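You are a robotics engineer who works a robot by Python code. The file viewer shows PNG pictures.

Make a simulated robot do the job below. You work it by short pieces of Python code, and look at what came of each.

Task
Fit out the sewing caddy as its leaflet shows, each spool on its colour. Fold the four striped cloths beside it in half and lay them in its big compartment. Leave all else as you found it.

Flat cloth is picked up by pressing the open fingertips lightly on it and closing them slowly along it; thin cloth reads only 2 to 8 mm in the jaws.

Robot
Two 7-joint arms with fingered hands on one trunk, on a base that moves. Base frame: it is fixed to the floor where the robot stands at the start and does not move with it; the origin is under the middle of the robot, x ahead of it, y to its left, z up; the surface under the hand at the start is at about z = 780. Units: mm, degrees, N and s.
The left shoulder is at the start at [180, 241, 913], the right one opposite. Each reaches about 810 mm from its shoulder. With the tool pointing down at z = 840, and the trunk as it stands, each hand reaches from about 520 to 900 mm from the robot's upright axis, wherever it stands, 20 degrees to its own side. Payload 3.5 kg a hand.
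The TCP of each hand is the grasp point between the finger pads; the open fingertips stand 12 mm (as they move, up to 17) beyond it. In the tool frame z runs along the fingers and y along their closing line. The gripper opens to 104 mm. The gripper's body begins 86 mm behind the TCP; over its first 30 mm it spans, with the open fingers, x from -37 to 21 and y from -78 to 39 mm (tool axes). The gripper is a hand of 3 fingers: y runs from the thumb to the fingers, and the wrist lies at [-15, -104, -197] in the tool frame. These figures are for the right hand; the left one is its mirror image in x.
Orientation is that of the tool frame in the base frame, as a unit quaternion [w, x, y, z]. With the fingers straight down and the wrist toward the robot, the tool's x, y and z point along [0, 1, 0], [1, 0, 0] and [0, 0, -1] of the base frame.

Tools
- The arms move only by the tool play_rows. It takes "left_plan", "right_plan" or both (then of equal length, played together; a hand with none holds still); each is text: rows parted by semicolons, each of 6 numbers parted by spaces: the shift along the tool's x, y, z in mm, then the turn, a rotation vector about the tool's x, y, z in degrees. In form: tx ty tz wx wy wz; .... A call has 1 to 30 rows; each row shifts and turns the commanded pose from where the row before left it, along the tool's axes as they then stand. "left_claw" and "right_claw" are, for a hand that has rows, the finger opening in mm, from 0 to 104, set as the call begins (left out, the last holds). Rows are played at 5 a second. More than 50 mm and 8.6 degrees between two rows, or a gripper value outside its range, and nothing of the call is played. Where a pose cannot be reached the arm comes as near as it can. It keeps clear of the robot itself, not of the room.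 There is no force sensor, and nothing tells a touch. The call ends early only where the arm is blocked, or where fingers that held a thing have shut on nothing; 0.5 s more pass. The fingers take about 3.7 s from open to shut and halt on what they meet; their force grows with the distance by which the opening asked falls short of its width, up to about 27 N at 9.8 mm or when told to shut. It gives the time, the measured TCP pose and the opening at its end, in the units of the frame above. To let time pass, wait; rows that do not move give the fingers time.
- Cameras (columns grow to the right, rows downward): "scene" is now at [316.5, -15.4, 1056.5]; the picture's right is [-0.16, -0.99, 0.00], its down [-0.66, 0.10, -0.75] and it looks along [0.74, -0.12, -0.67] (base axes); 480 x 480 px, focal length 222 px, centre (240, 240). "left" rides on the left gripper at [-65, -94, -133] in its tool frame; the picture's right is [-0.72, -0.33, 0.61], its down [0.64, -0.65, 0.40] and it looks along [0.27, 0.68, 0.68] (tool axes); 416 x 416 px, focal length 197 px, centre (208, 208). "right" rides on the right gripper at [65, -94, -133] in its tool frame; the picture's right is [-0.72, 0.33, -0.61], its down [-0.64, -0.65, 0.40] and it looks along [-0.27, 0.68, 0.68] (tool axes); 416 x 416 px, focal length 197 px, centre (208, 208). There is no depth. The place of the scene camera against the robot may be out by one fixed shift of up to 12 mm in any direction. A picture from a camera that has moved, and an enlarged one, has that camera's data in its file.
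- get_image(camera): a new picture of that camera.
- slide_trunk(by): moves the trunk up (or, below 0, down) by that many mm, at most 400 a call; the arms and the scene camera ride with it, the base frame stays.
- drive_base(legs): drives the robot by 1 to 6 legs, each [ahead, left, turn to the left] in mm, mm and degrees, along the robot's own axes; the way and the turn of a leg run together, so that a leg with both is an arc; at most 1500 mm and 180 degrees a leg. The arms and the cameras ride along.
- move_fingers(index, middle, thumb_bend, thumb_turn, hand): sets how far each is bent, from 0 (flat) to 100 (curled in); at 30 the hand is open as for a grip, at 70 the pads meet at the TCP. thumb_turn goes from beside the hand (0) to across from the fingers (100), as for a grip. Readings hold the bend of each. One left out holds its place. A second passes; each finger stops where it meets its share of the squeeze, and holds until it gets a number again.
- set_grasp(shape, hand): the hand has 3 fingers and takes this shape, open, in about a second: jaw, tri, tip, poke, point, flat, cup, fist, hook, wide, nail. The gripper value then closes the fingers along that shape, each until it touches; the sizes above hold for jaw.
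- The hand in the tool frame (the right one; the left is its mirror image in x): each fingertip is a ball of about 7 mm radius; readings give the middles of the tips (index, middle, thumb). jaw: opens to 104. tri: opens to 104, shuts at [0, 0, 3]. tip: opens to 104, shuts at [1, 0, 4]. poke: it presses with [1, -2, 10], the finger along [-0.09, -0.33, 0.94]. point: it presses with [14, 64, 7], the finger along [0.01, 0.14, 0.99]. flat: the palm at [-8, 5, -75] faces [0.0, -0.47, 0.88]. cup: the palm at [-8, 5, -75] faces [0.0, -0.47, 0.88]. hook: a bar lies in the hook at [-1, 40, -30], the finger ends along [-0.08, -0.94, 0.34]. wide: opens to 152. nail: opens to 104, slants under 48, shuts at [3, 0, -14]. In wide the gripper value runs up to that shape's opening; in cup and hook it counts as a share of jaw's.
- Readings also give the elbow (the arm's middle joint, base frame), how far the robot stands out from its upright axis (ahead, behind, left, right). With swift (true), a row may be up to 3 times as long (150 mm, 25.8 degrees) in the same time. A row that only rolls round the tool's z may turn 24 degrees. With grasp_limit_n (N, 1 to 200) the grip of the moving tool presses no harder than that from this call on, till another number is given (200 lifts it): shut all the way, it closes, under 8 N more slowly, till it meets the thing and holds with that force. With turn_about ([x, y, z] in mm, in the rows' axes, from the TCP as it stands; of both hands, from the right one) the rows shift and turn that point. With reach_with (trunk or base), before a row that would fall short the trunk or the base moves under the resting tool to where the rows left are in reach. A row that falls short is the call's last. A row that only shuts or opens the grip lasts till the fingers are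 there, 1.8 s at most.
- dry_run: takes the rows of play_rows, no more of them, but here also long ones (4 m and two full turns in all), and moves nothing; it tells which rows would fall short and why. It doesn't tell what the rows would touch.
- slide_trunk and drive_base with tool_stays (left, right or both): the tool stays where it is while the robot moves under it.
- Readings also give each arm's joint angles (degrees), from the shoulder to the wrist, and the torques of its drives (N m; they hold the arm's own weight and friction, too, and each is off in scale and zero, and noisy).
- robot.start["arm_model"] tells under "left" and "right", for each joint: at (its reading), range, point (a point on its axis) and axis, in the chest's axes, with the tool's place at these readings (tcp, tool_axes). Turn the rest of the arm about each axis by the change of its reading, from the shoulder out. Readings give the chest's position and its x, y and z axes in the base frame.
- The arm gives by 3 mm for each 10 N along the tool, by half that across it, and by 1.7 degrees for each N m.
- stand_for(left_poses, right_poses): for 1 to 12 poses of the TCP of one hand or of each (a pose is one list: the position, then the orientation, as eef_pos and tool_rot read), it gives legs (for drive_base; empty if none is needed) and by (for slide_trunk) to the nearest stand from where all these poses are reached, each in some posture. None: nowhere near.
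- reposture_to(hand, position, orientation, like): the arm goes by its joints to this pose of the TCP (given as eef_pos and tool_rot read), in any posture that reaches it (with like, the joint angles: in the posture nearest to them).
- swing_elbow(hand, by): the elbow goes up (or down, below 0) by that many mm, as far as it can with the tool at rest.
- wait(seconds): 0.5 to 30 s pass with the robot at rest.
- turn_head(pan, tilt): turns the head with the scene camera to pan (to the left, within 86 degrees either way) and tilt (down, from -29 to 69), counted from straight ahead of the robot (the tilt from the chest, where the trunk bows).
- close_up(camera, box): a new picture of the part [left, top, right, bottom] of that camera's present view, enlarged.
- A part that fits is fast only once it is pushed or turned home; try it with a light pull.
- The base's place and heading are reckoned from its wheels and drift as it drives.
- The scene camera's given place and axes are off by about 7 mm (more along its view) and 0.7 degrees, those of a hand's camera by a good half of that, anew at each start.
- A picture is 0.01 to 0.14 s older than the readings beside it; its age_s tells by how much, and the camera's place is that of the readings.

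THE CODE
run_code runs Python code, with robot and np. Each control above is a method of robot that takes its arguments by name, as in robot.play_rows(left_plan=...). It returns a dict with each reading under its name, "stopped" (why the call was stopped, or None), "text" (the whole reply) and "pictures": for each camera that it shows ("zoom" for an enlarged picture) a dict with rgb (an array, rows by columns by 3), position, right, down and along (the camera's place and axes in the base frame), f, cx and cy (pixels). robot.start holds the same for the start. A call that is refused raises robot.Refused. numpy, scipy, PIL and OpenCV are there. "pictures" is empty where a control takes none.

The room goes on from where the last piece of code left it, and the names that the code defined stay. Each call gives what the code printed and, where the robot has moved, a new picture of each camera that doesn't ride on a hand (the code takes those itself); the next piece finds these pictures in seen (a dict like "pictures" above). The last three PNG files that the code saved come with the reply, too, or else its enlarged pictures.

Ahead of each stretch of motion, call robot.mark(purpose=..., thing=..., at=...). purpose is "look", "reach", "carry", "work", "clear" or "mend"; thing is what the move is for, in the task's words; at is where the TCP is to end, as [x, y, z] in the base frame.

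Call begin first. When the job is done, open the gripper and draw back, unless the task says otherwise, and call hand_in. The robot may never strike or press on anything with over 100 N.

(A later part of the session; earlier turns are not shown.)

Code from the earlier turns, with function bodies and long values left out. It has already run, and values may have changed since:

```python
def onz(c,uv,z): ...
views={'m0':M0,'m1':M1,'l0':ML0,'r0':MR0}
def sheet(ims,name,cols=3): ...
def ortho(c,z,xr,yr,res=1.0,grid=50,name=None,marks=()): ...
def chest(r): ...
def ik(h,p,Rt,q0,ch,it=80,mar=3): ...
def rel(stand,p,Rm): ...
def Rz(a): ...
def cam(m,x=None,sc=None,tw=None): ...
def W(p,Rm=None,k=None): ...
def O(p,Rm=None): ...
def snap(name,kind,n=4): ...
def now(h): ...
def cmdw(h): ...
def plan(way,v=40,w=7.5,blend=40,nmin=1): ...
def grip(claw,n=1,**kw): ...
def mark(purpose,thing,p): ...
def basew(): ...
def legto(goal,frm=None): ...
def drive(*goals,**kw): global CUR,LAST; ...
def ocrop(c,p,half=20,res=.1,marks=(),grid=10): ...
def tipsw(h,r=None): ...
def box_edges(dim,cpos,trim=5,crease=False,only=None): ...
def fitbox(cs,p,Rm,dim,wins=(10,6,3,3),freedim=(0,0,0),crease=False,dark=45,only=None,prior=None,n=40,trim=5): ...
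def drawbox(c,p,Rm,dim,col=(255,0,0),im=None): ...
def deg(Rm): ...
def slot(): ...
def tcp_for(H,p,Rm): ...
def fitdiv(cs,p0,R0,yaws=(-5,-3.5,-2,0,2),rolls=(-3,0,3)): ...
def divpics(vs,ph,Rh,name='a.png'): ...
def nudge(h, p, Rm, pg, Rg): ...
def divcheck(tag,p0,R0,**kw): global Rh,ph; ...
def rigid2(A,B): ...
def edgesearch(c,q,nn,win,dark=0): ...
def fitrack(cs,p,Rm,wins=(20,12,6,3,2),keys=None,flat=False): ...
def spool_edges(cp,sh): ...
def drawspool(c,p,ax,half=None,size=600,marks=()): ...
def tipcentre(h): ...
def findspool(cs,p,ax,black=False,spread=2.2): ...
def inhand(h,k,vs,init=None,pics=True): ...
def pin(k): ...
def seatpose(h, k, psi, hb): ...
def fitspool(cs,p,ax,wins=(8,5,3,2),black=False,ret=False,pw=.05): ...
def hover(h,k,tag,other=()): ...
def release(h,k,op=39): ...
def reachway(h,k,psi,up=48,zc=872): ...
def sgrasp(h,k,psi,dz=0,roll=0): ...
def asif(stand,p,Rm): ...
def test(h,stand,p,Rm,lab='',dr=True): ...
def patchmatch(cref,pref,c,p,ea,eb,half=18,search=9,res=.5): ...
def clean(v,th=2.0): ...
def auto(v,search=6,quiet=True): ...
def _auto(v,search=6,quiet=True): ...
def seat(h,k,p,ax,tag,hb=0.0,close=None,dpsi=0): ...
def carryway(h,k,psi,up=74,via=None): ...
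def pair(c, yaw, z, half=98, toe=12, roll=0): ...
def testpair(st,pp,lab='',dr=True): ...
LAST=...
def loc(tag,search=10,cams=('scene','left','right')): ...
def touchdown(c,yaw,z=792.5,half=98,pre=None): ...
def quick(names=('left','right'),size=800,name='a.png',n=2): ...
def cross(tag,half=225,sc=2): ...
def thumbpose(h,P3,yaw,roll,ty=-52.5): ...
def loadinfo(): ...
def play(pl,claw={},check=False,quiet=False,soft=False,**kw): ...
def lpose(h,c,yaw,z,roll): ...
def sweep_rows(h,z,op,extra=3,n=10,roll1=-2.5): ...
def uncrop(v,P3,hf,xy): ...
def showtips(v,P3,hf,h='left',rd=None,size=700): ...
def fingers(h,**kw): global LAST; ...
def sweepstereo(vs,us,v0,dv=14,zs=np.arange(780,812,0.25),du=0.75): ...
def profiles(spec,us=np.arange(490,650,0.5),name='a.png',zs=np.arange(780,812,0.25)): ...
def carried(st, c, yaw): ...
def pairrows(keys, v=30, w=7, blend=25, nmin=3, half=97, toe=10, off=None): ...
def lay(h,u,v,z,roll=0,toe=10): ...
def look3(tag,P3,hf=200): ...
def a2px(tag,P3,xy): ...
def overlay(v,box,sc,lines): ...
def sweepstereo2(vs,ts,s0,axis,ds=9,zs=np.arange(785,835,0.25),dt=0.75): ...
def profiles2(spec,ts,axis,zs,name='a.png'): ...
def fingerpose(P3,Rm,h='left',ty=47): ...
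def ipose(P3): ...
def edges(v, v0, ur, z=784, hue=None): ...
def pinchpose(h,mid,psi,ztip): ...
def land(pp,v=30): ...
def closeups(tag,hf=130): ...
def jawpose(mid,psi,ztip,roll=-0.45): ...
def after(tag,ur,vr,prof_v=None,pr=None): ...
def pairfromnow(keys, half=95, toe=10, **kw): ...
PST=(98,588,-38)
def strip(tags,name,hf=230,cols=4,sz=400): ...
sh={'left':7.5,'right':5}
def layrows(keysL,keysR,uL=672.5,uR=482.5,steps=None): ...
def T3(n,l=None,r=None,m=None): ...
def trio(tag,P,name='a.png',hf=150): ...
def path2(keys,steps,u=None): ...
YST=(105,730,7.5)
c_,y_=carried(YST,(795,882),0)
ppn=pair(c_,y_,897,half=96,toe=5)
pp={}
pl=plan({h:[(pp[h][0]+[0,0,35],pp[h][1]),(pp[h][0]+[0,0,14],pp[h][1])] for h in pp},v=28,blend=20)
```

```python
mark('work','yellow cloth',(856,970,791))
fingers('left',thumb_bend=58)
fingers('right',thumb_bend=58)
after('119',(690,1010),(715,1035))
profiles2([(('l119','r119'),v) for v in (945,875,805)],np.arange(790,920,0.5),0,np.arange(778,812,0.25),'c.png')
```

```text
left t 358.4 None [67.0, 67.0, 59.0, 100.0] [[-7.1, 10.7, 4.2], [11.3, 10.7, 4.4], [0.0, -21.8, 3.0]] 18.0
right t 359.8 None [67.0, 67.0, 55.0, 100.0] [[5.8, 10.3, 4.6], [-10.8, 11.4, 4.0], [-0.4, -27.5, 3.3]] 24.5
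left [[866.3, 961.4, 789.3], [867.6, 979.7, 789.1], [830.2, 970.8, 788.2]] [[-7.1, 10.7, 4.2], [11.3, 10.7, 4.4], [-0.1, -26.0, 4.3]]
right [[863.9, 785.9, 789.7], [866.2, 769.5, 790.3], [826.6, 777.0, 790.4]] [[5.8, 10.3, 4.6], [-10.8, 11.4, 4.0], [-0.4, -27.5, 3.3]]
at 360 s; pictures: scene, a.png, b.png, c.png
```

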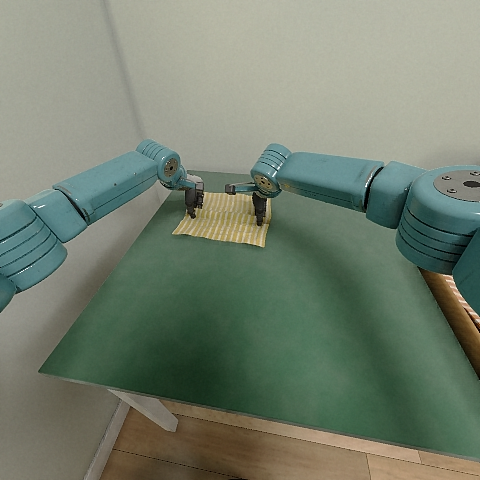

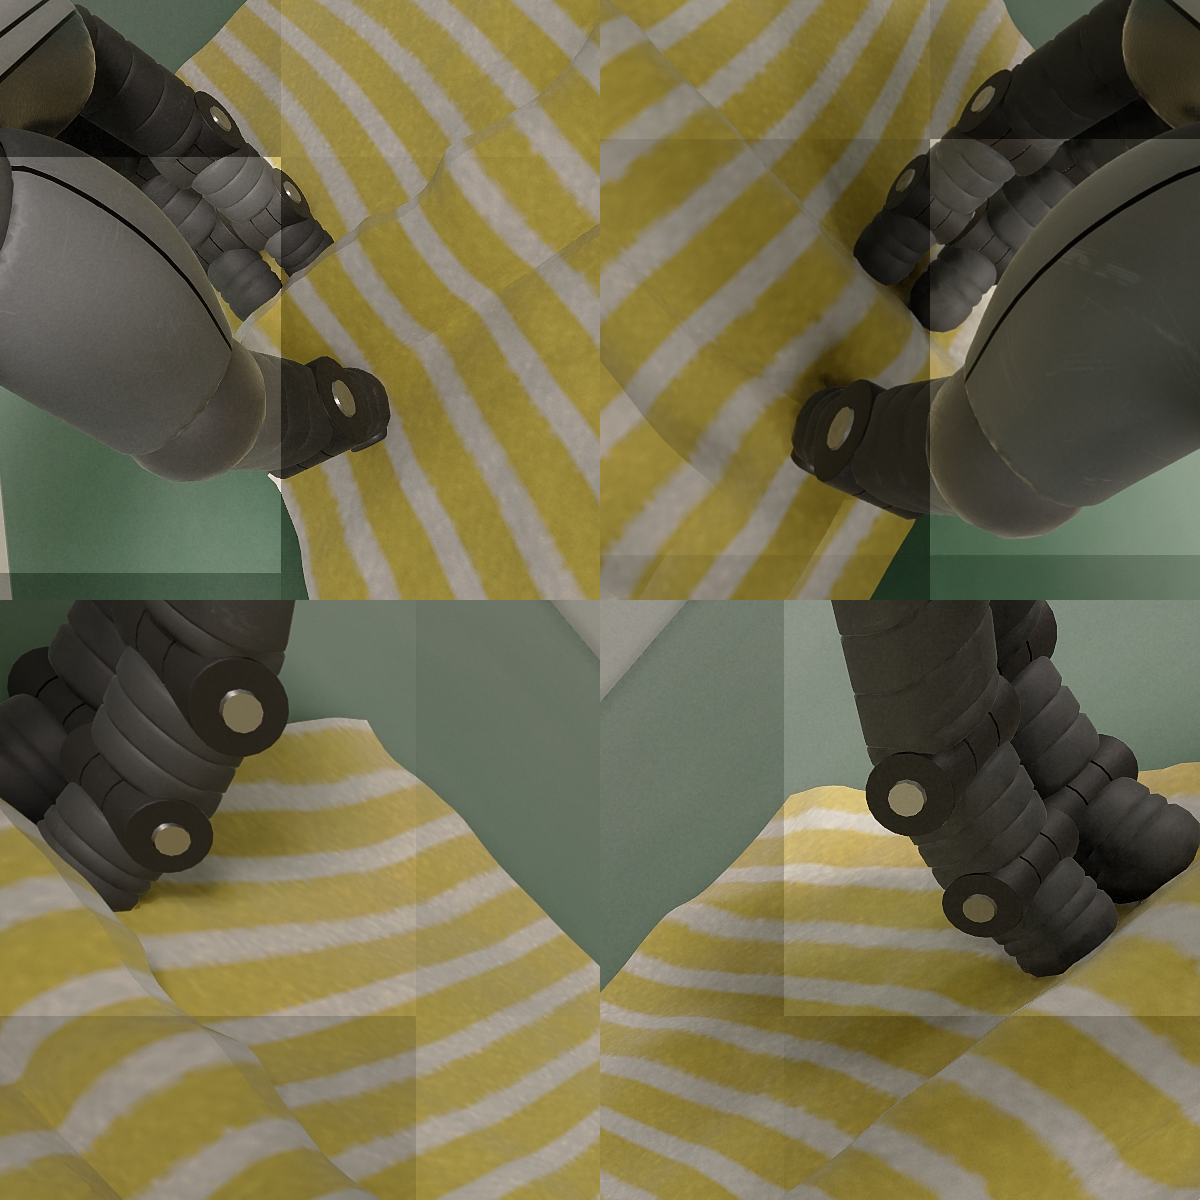

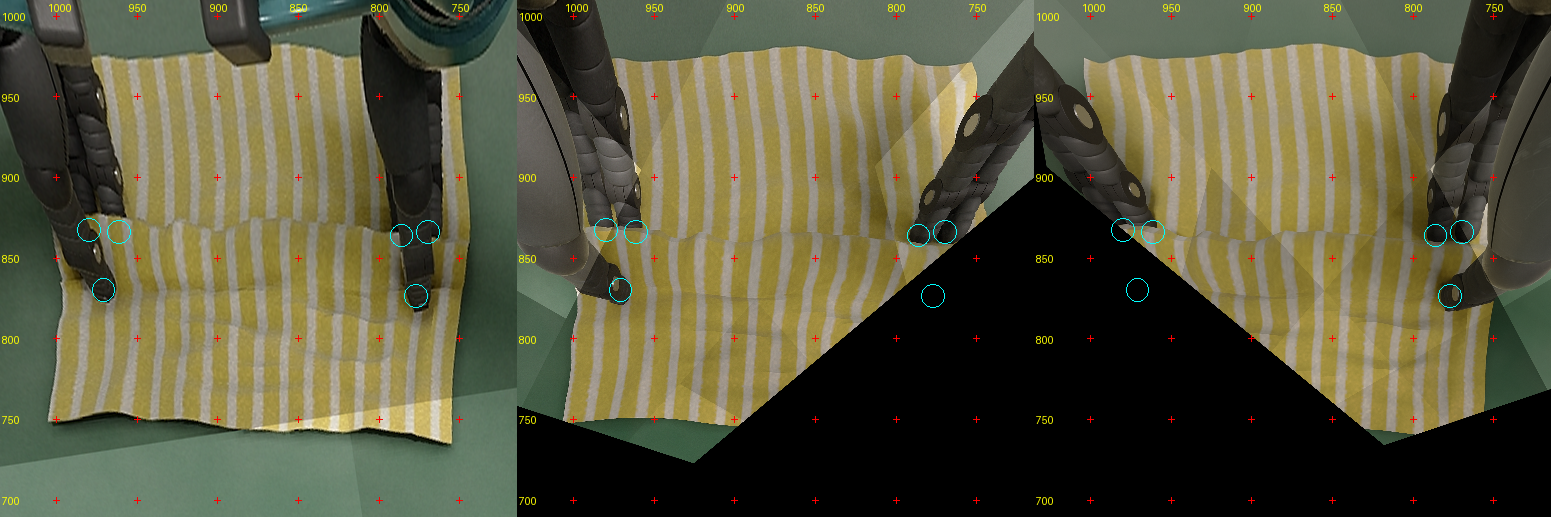

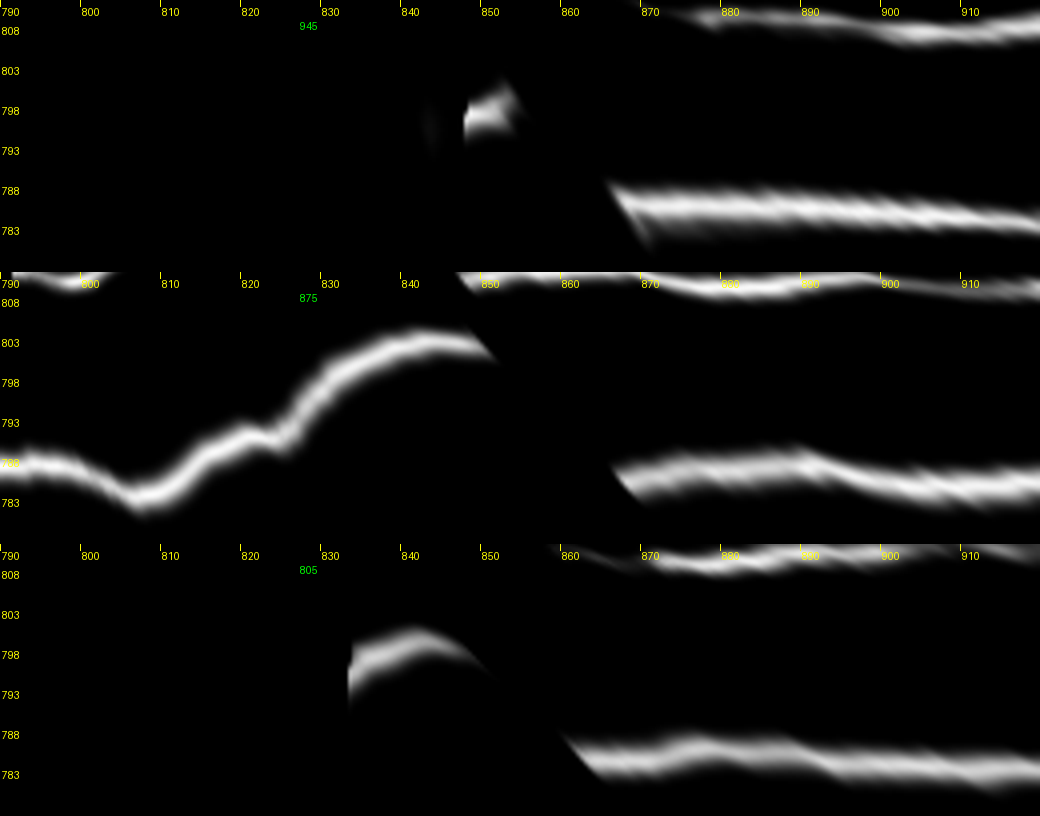

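```python
fingers('left',thumb_bend=75)
fingers('right',thumb_bend=75)
for h in sh: print(h,np.round(tipsw(h),1).tolist())
cross('120',300,1); closeups('120',hf=150)
sheet([ortho(cam(views[v+'120']),785,(690,1010),(715,1035),0.62,grid=50) for v in'mlr'],'c.png',3)
```

```text
left t 361.1 None [67.0, 67.0, 67.0, 100.0] [[-7.1, 10.7, 4.2], [11.3, 10.7, 4.4], [1.5, -17.7, 4.2]] 14.9
right t 362.4 None [66.0, 67.0, 73.0, 100.0] [[6.5, 11.9, 3.9], [-10.8, 11.4, 4.0], [1.3, -2.2, 1.4]] 0.9
left [[866.2, 961.0, 789.4], [867.4, 979.4, 789.2], [837.5, 972.8, 788.2]]
right [[866.3, 786.5, 789.9], [867.1, 769.2, 789.9], [852.6, 780.3, 792.1]]
at 362 s; pictures: scene, a.png, b.png, c.png
```

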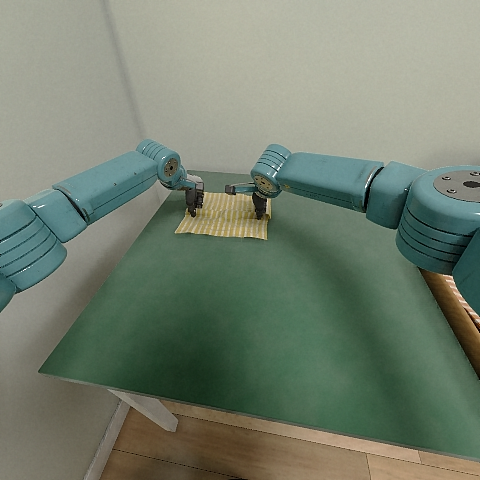

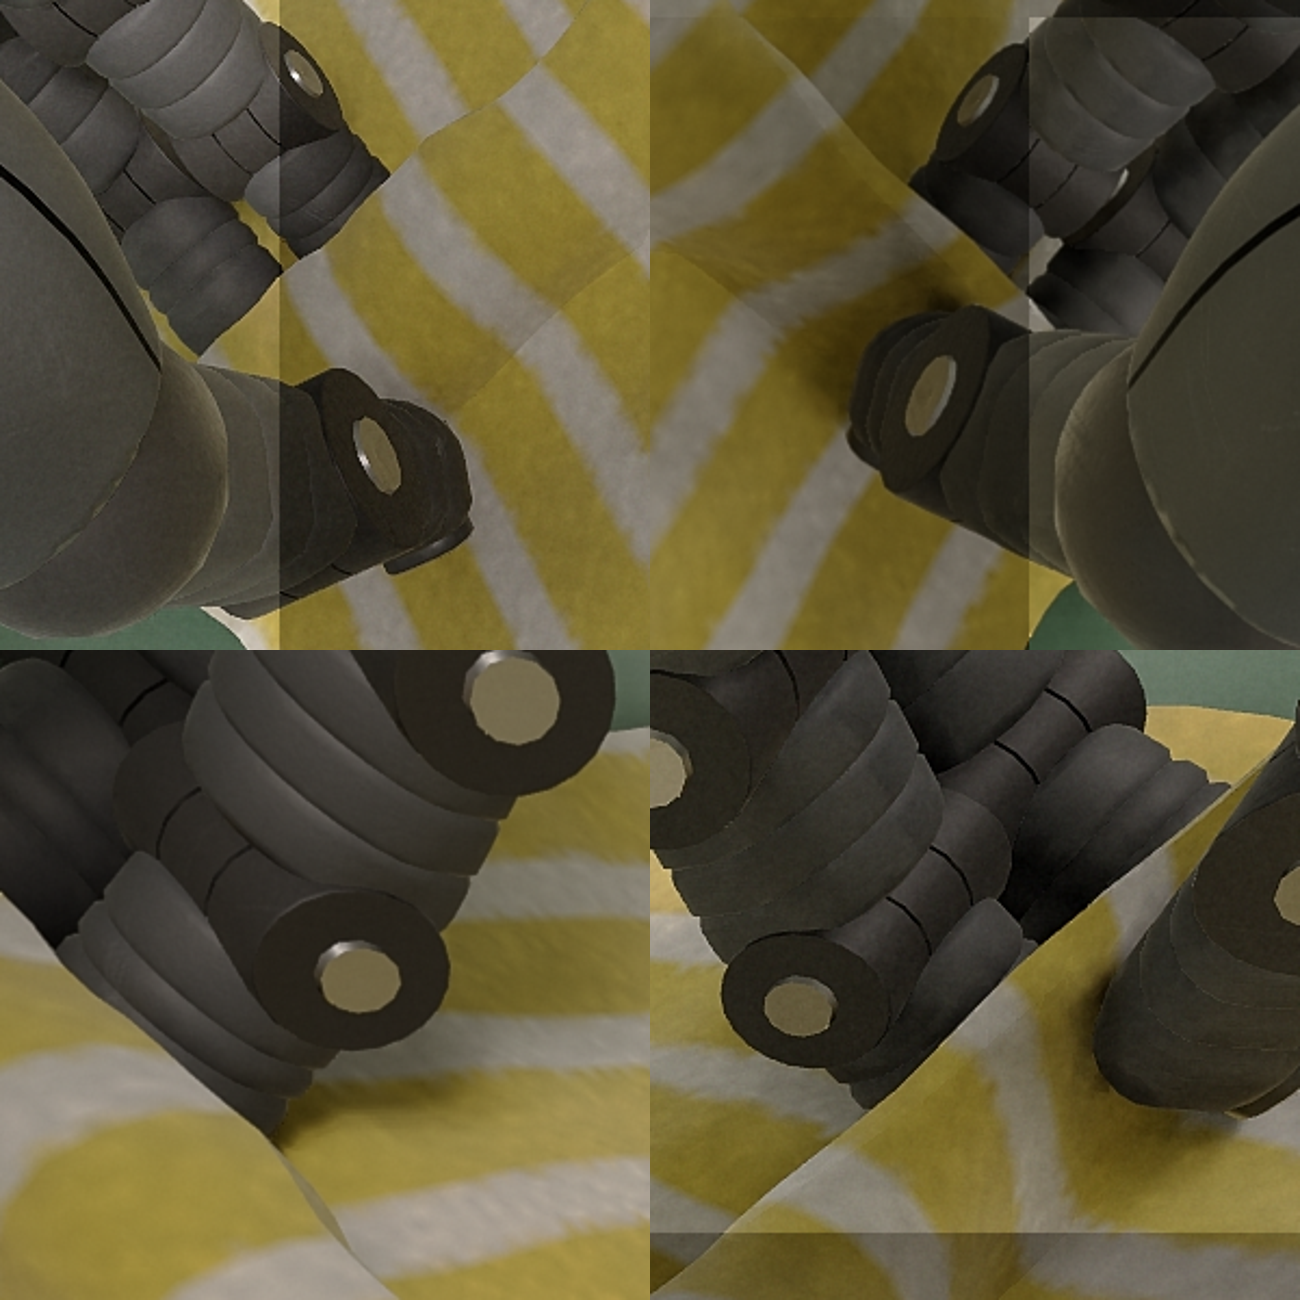

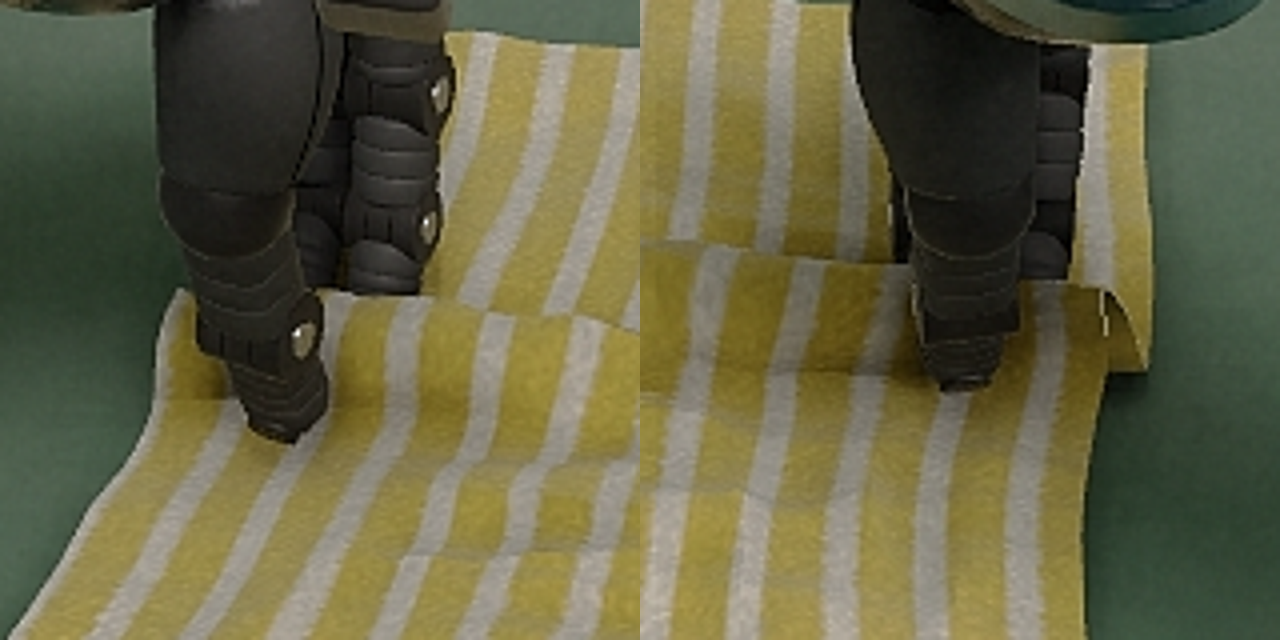

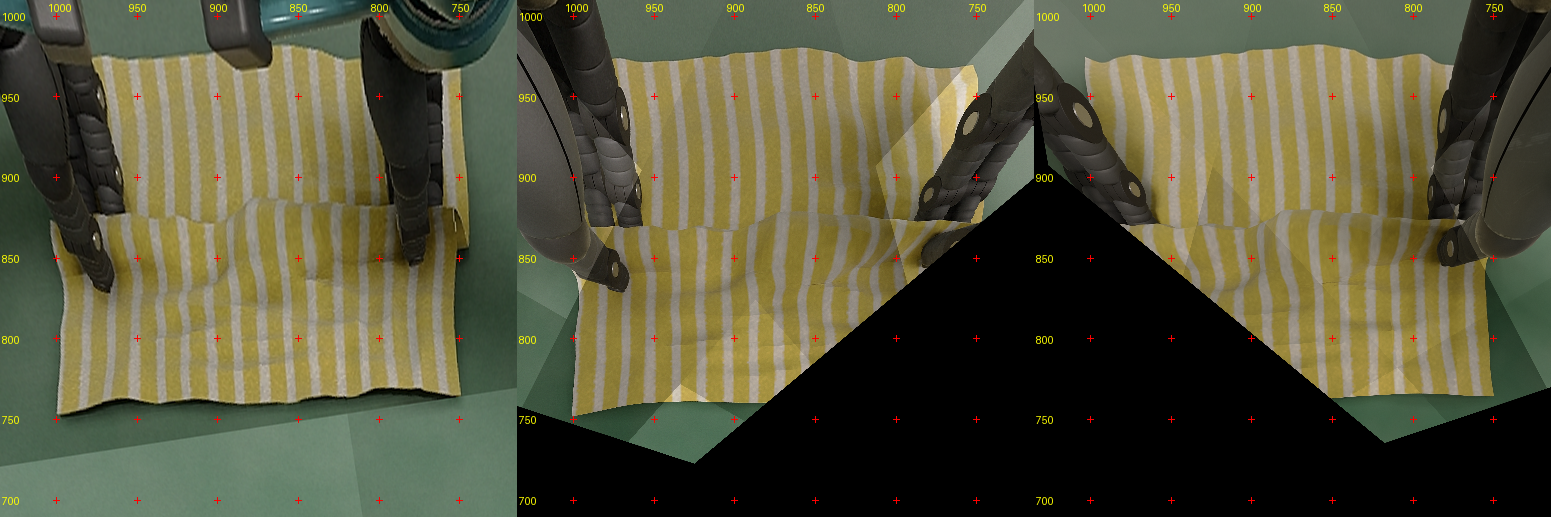

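```python
p,Rm=cmdw('left')
play({'left':[(p+[0,0,2.2],Rm)]},soft=True)
print(LAST['left_bend'],LAST['left_fingertips'],LAST['left_opening'])
if LAST['left_opening']>2: fingers('left',thumb_bend=75)
for h in sh: print(h,np.round(tipsw(h),1).tolist())
cross('121',300,1); closeups('121',hf=150)
```

```text
t 362.8 stop None
 left [856.  969.6 793.6] err [-0.6  1.   0.4] [0.2 0.2 0.2] open 15.2 q [97, 13, -75, 44, 61, -55, 21]
 right [854.9 779.2 793.5] err [-0.4 -0.1  1.2] [-0.2  0.   0.2] open 0.9 q [108, 3, -104, 48, -113, 57, -120] left joints allow a turn about the tool's z of: [20.0, -40.0]
[67.0, 67.0, 67.0, 100.0] [[-7.1, 10.7, 4.2], [11.3, 10.7, 4.4], [0.7, -18.9, 4.3]] 15.2
left t 363.7 None [65.0, 67.0, 75.0, 100.0] [[-6.0, 12.2, 5.0], [11.3, 10.7, 4.4], [-1.7, -1.0, -0.2]] 0.0
left [[868.1, 962.1, 789.0], [867.7, 979.5, 789.6], [855.1, 967.3, 793.9]]
right [[866.7, 786.6, 789.8], [867.5, 769.3, 789.7], [853.0, 780.4, 792.1]]
at 364 s; pictures: scene, a.png, b.png
```

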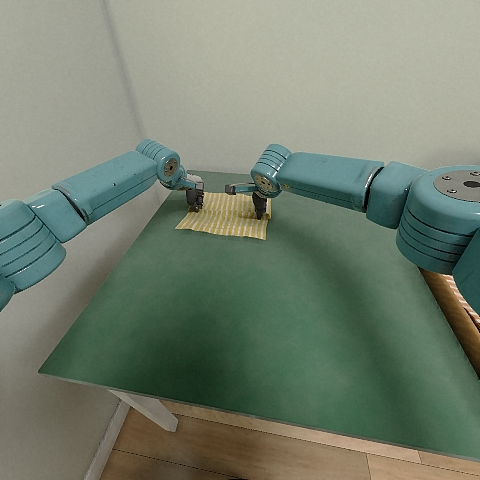

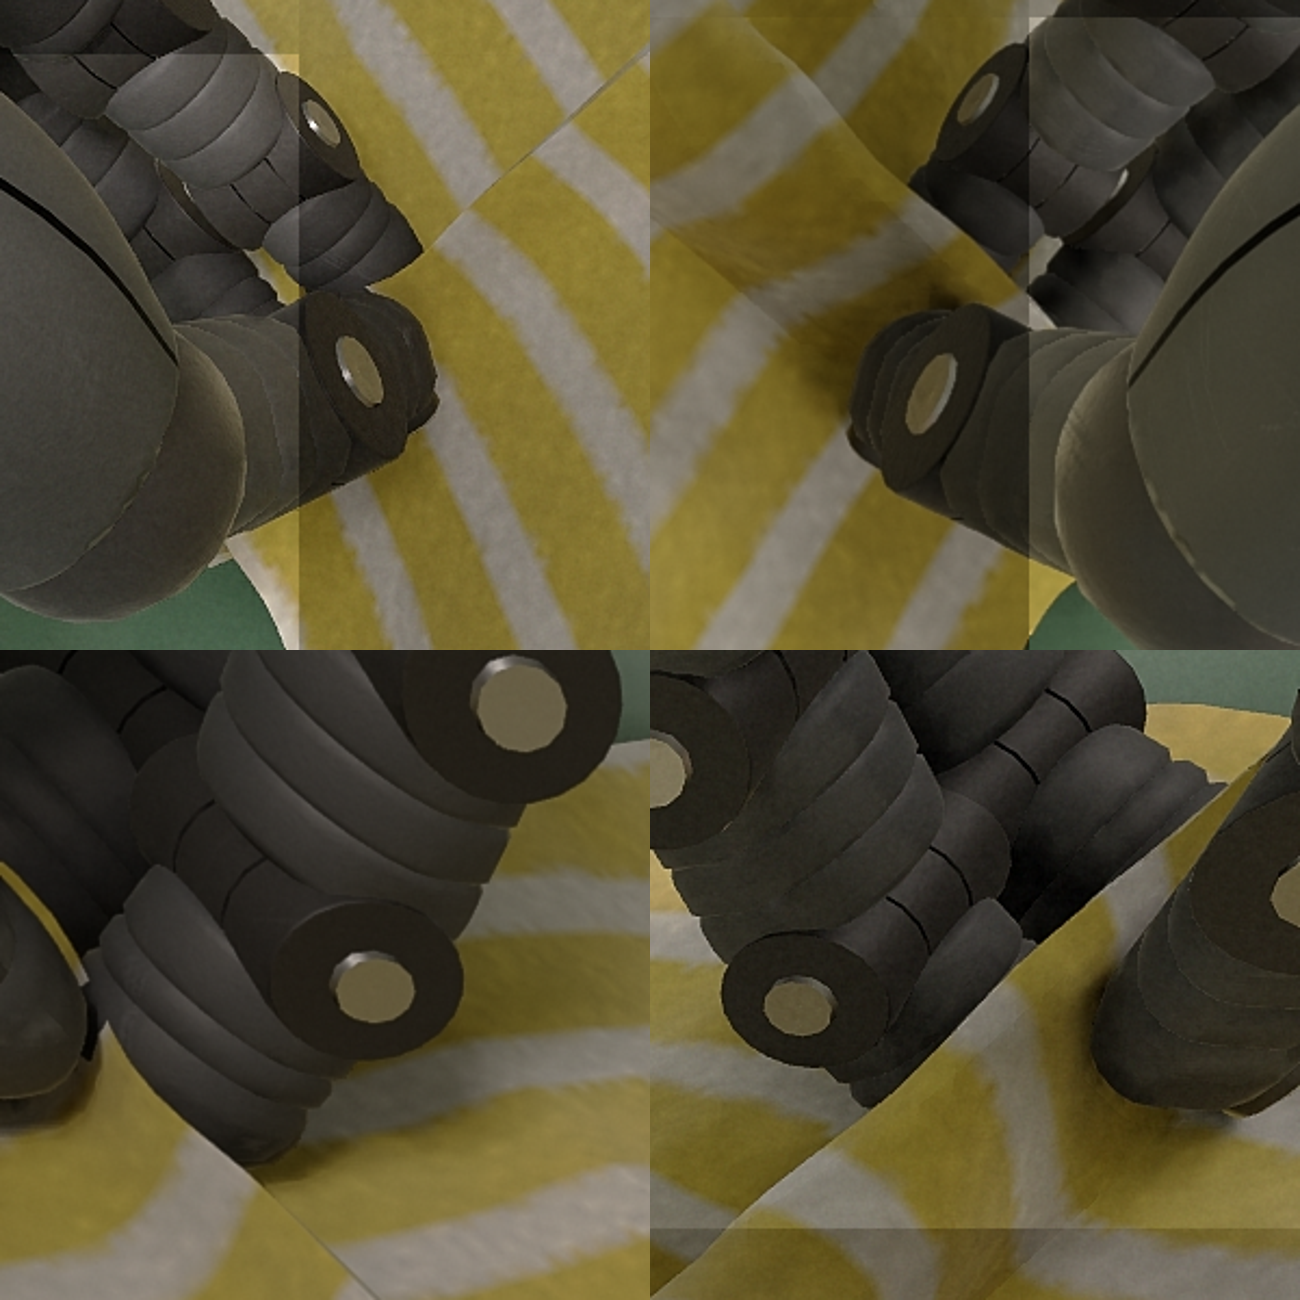

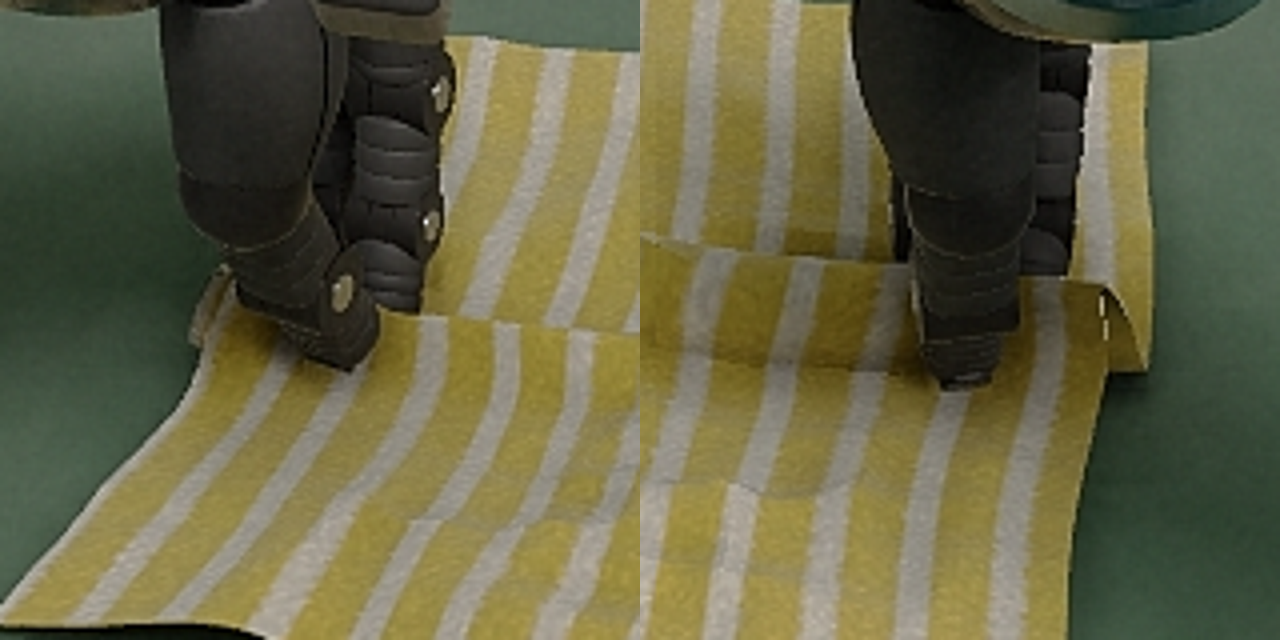

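```python
mark('work','yellow cloth',(856,874,821))
pl={}
for h,d in(('left',[-1,0,27]),('right',[0,0,28])):
    p,Rm=cmdw(h); pl[h]=[(p+np.array(d)*s,Rm) for s in(0.12,0.38,0.72,1)]
play(pl,soft=True)
after('122',(690,1010),(715,1035))
closeups('122',hf=150)
sheet([ortho(cam(views[v+'122']),785,(690,1010),(715,1035),0.62,grid=50) for v in'mlr'],'c.png',3)
```

```text
t 365.2 stop None
 left [855.6 969.4 820. ] err [-0.1  0.8 -0.2] [ 0.1 -0.1  0.2] open 0.0 q [99, 14, -74, 46, 61, -58, 22]
 right [855.8 779.6 820.7] err [0.4 0.3 0.4] [-0.2  0.2  0.2] open 0.3 q [110, 4, -102, 49, -112, 59, -122] left joints allow a turn about the tool's z of: [20.0, -50.0] right joints allow a turn about the tool's z of: [30.0, -30.0]
left [[867.5, 962.6, 815.3], [867.1, 980.0, 815.9], [854.5, 967.8, 820.2]] [[-6.0, 12.2, 5.0], [11.3, 10.7, 4.4], [-1.7, -1.0, -0.2]]
right [[867.9, 786.0, 817.0], [868.0, 769.6, 816.9], [854.0, 781.9, 819.5]] [[5.5, 12.5, 3.9], [-10.8, 11.4, 4.0], [2.5, -1.6, 1.2]]
at 365 s; pictures: scene, a.png, b.png, c.png
```

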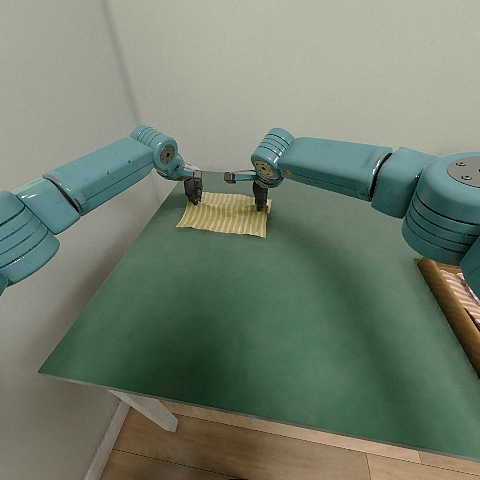

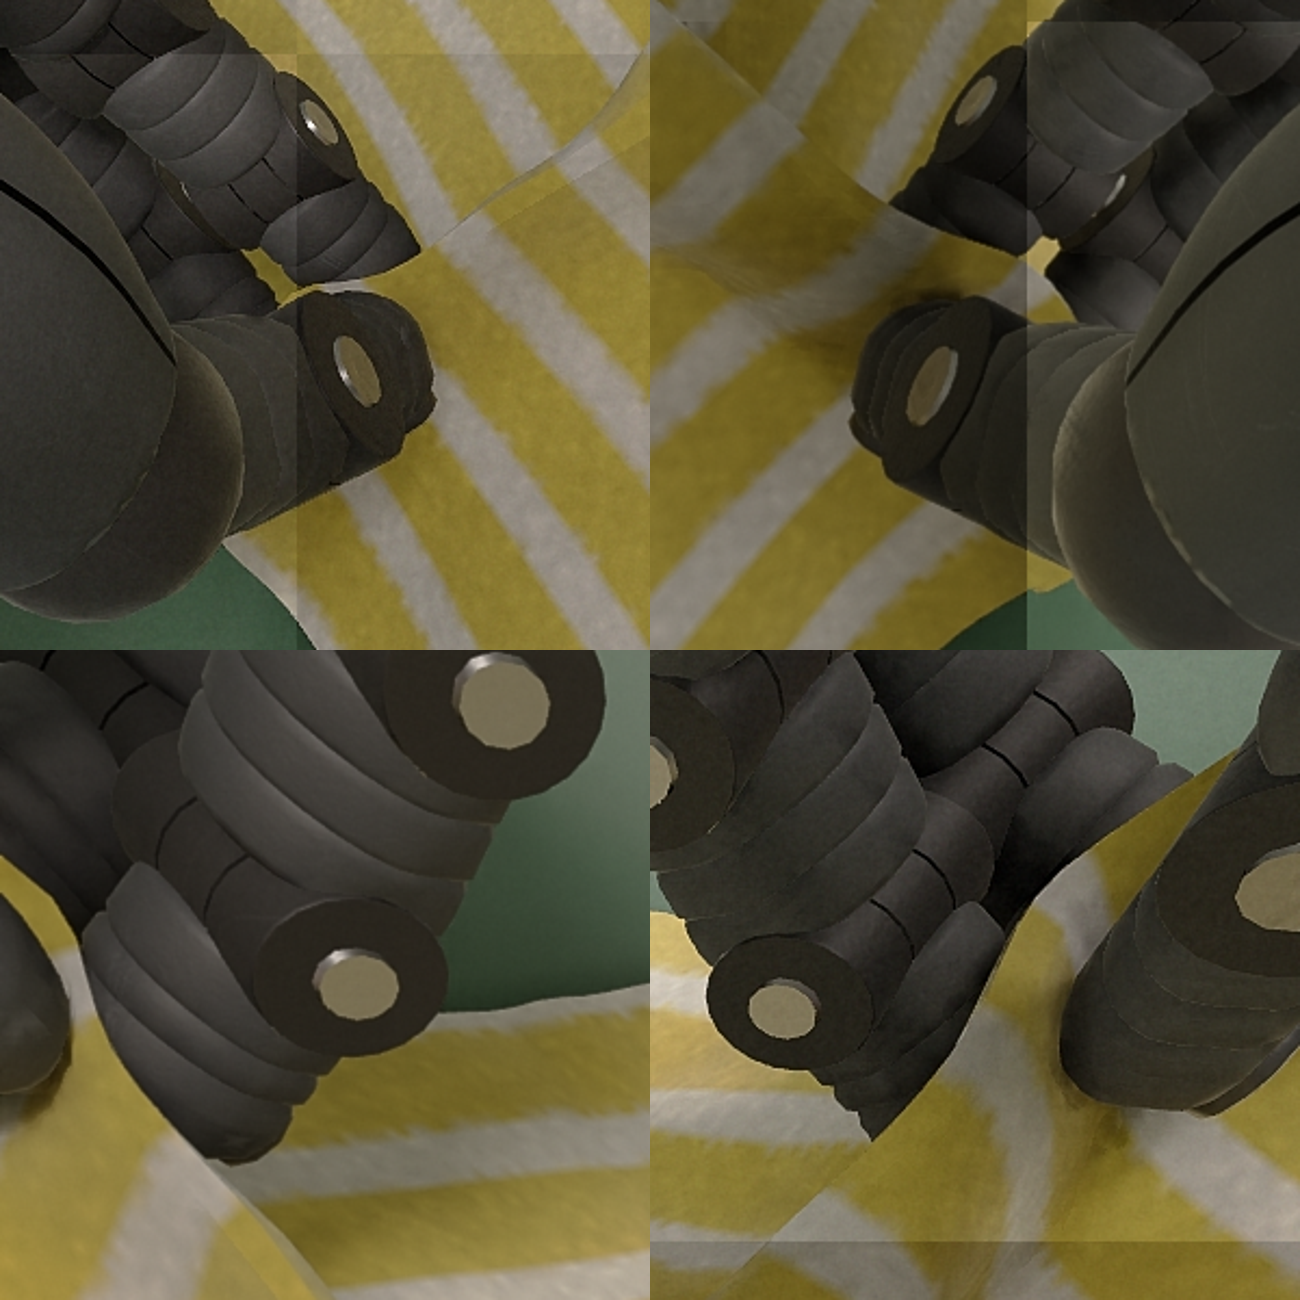

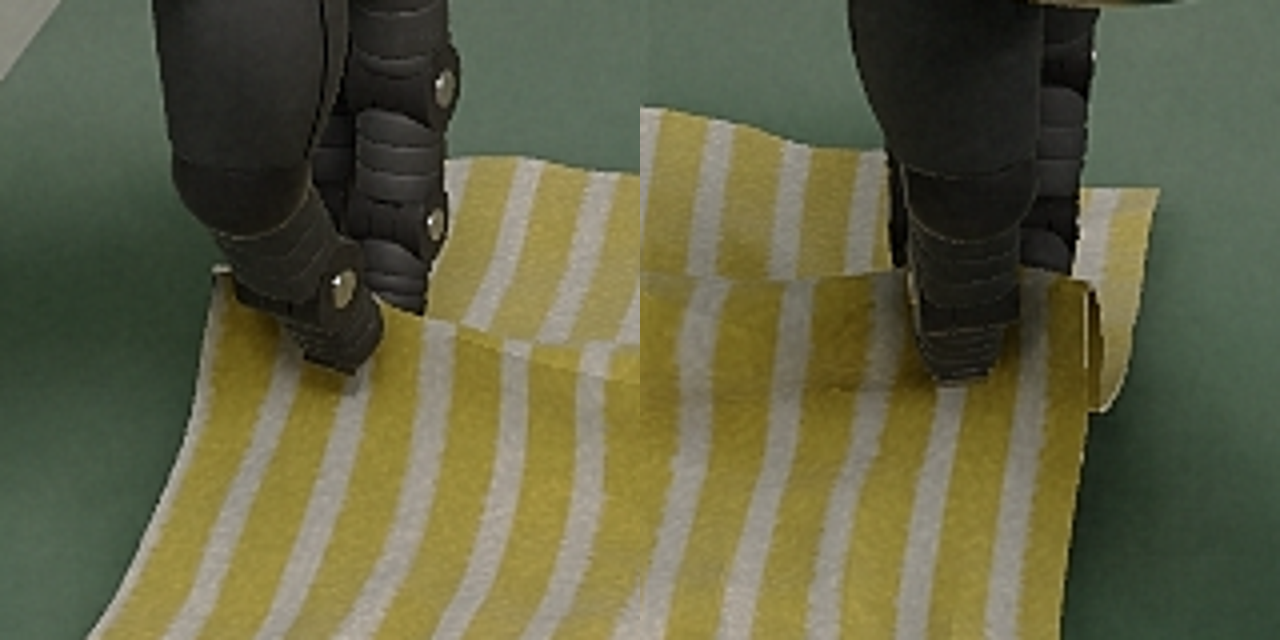

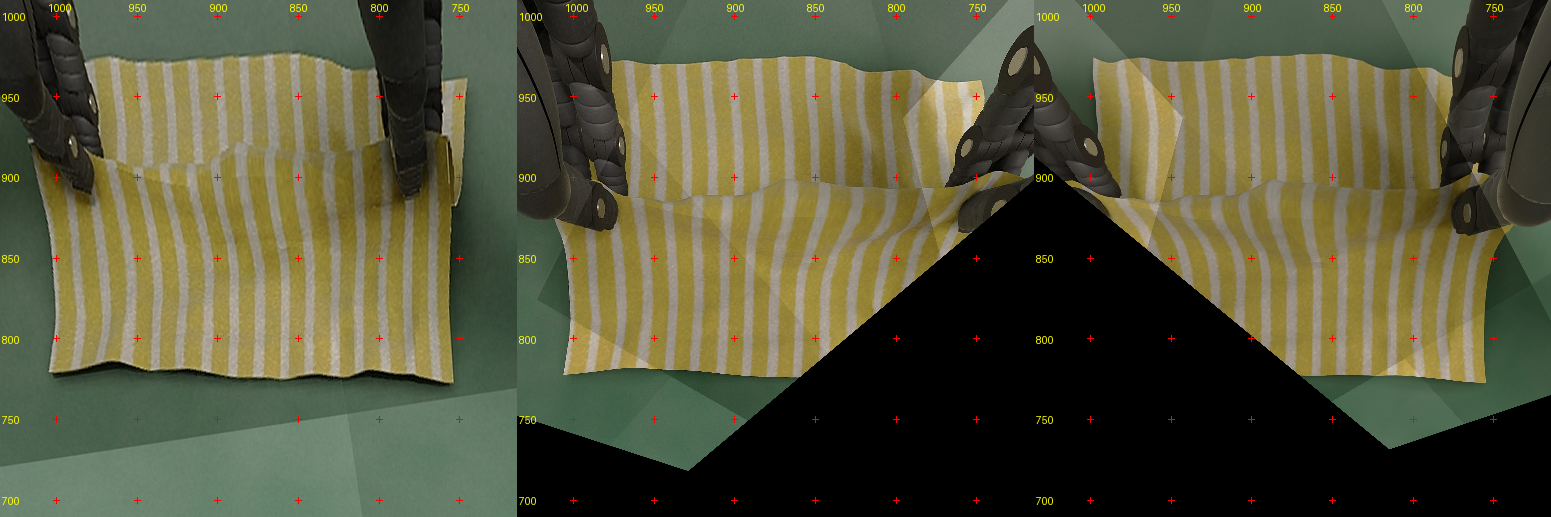

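```python
c_,y_=carried(PST,(577,368),-90); print(c_,y_)
pl=pairfromnow([(850,874,915,-2,0),(*c_,974,y_,0)],half=95,toe=10,v=32,w=6.5,blend=50)
n=len(pl['left'])
for i in range(n): print(np.round(pl['left'][i][0]),np.round(pl['right'][i][0]),round(np.linalg.norm(pl['left'][i][0]-pl['right'][i][0])))
print(play(pl,check=True))
testpair(PST,pair((577,368),-90,974,95,10),'hover')
testpair(PST,pair((577,265),-90,818,95,10,5),'end')
# left elbow against the wall along the lift
q=np.array(LAST['left_joint angles'],float)
for i in range(n):
    p2,R2=O(*pl['left'][i]); q,e,pts=ik('left',p2,R2,q,chest(LAST),it=80); print(i,round(e),np.round(W(pts[3])),np.round(W(pts[5])))
```

```text
[592.1 916.7] -44.1728033453266
[855. 969. 837.] [854. 779. 837.] 189
[854. 969. 868.] [851. 779. 868.] 190
[851. 969. 898.] [843. 780. 898.] 190
[838. 972. 918.] [820. 783. 918.] 190
[819. 975. 926.] [787. 788. 926.] 190
[800. 978. 932.] [754. 794. 932.] 190
[781. 981. 938.] [722. 800. 938.] 190
[762. 982. 943.] [689. 807. 943.] 190
[742. 984. 949.] [657. 814. 949.] 190
[722. 985. 955.] [625. 822. 955.] 190
[702. 985. 961.] [593. 830. 961.] 190
[682. 985. 967.] [562. 838. 967.] 190
[667. 985. 972.] [538. 845. 972.] 190
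[658. 985. 974.] [526. 849. 974.] 190
14 rows: ['every row is in reach']
True
hover 
   left rel [588. 180. 974.] e 0 q [120, 47, -82, 90, 110, -71, -18] elbow [ 642.  728. 1088.]
   right rel [438.  63. 974.] e 0 q [139, -10, -91, 91, -82, 112, -42] elbow [ 295.  235. 1189.]
   every row is in reach
end 
   left rel [651.  99. 818.] e 0 q [106, 27, -90, 71, 101, -59, -22] elbow [ 636.  619. 1029.]
   right rel [501. -18. 818.] e 0 q [110, 8, -96, 105, -110, 108, -44] elbow [ 280.  126. 1050.]
   every row is in reach
0 0 [ 479. 1070. 1010.] [ 748.  993. 1032.]
1 0 [ 481. 1069. 1026.] [ 748.  996. 1063.]
2 0 [ 480. 1071. 1041.] [ 746. 1000. 1093.]
3 0 [ 475. 1086. 1047.] [ 736. 1009. 1114.]
4 0 [ 467. 1107. 1045.] [ 722. 1021. 1122.]
5 0 [ 458. 1125. 1042.] [ 707. 1032. 1128.]
6 0 [ 449. 1140. 1040.] [ 694. 1042. 1134.]
7 0 [ 441. 1153. 1039.] [ 681. 1051. 1141.]
8 0 [ 432. 1165. 1038.] [ 667. 1058. 1147.]
9 0 [ 424. 1176. 1037.] [ 653. 1064. 1153.]
10 0 [ 416. 1186. 1036.] [ 639. 1070. 1158.]
11 0 [ 408. 1194. 1036.] [ 625. 1074. 1164.]
12 0 [ 402. 1200. 1036.] [ 615. 1077. 1169.]
13 0 [ 399. 1203. 1036.] [ 609. 1078. 1171.]
at 365 s; pictures: scene
```

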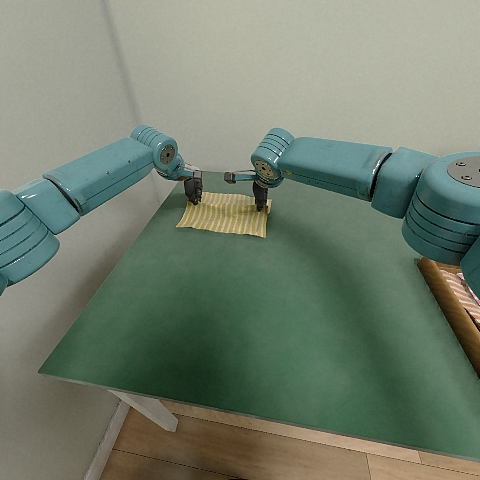

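```python
c_,y_=carried(PST,(580,262),-90); print(c_,y_)
pl=pairfromnow([(850,874,920,-2,0),(*c_,974,y_,0)],half=95,toe=10,v=32,w=6.5,blend=50)
n=len(pl['left'])
print(play(pl,check=True))
q=np.array(LAST['left_joint angles'],float)
for i in range(n):
    p2,R2=O(*pl['left'][i]); q,e,pts=ik('left',p2,R2,q,chest(LAST),it=80); print(i,round(e),np.round(pl['left'][i][0]),np.round(pl['right'][i][0]),np.round(W(pts[3])))
# where the wall stands in this frame: table's left edge and wall from the scene picture
c=cam(views['m122']); print([np.round(onz(c,np.array(q_)*4,781)) for q_ in ((40,372),(100,290),(160,207))])
print([np.round(onz(c,np.array(q_)*4,0)) for q_ in ((97,478),(118,425))])
```

```text
[670.2 845. ] -44.1728033453266
12 rows: ['every row is in reach']
True
0 0 [855. 969. 837.] [854. 779. 837.] [ 479. 1070. 1010.]
1 0 [855. 969. 867.] [851. 779. 867.] [ 481. 1069. 1025.]
2 0 [853. 968. 897.] [846. 779. 897.] [ 482. 1067. 1041.]
3 0 [845. 966. 920.] [827. 777. 920.] [ 480. 1071. 1051.]
4 0 [831. 962. 931.] [797. 775. 931.] [ 476. 1083. 1052.]
5 0 [817. 956. 938.] [764. 773. 938.] [ 472. 1093. 1051.]
6 0 [802. 949. 945.] [733. 772. 945.] [ 469. 1100. 1051.]
7 0 [787. 942. 952.] [701. 772. 952.] [ 466. 1107. 1051.]
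8 0 [771. 933. 959.] [670. 773. 959.] [ 464. 1112. 1051.]
9 0 [755. 924. 966.] [639. 774. 966.] [ 462. 1116. 1051.]
10 0 [743. 917. 971.] [616. 776. 971.] [ 461. 1118. 1051.]
11 0 [736. 913. 974.] [604. 777. 974.] [ 461. 1119. 1051.]
[array([ 401., 1091.,  781.]), array([ 559., 1091.,  781.]), array([ 871., 1091.,  781.])]
[array([ 263., 1267.,    0.]), array([ 412., 1273.,    0.])]
at 365 s; pictures: scene
```

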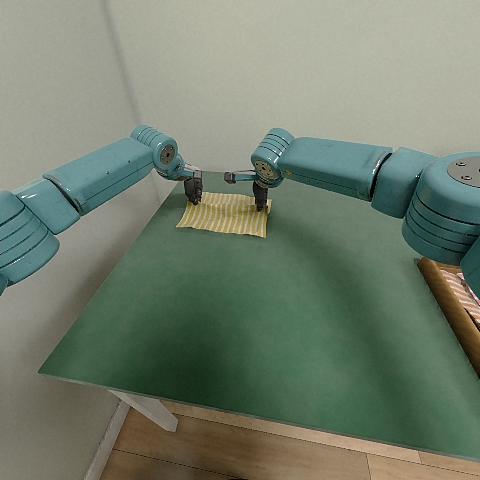

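```python
c_,y_=carried(PST,(579,292),-90)
pl=pairfromnow([(850,874,920,-2,0),(*c_,974,y_,0)],half=95,toe=10,v=30,w=6.5,blend=50)
q=np.array(LAST['left_joint angles'],float)
for p_ in pl['left']:
    p2,R2=O(*p_); q,e,pts=ik('left',p2,R2,q,chest(LAST),it=80)
print(np.round(W(pts[3])))
if W(pts[3])[1]<1155 and play(pl,check=True):
    mark('work','yellow cloth',(*c_,974))
    play(pl,soft=True)
    print(LAST['stands out'],W(LAST['left_elbow']))
    look3('123',(*c_,900))
```

```text
[ 446. 1146. 1045.]
13 rows: ['every row is in reach']
t 368.2 stop None
 left [714.3 933.2 973.5] err [ 0.1 -0.2 -0.5] [ 0.2  0.1 -0.2] open 0.0 q [107, 30, -62, 75, 94, -82, -17]
 right [581.7 797.2 973.5] err [-0.2  0.1 -0.5] [ 0.2 -0.3 -0.1] open 0.3 q [145, 0, -101, 97, -81, 102, -49] left joints allow a turn about the tool's z of: [50.0, -140.0] right joints allow a turn about the tool's z of: [80.0, -110.0]
[680.0, 240.0, 440.0, 300.0] [ 444.4 1147.8 1049. ]
at 370 s; pictures: scene, a.png, b.png
```

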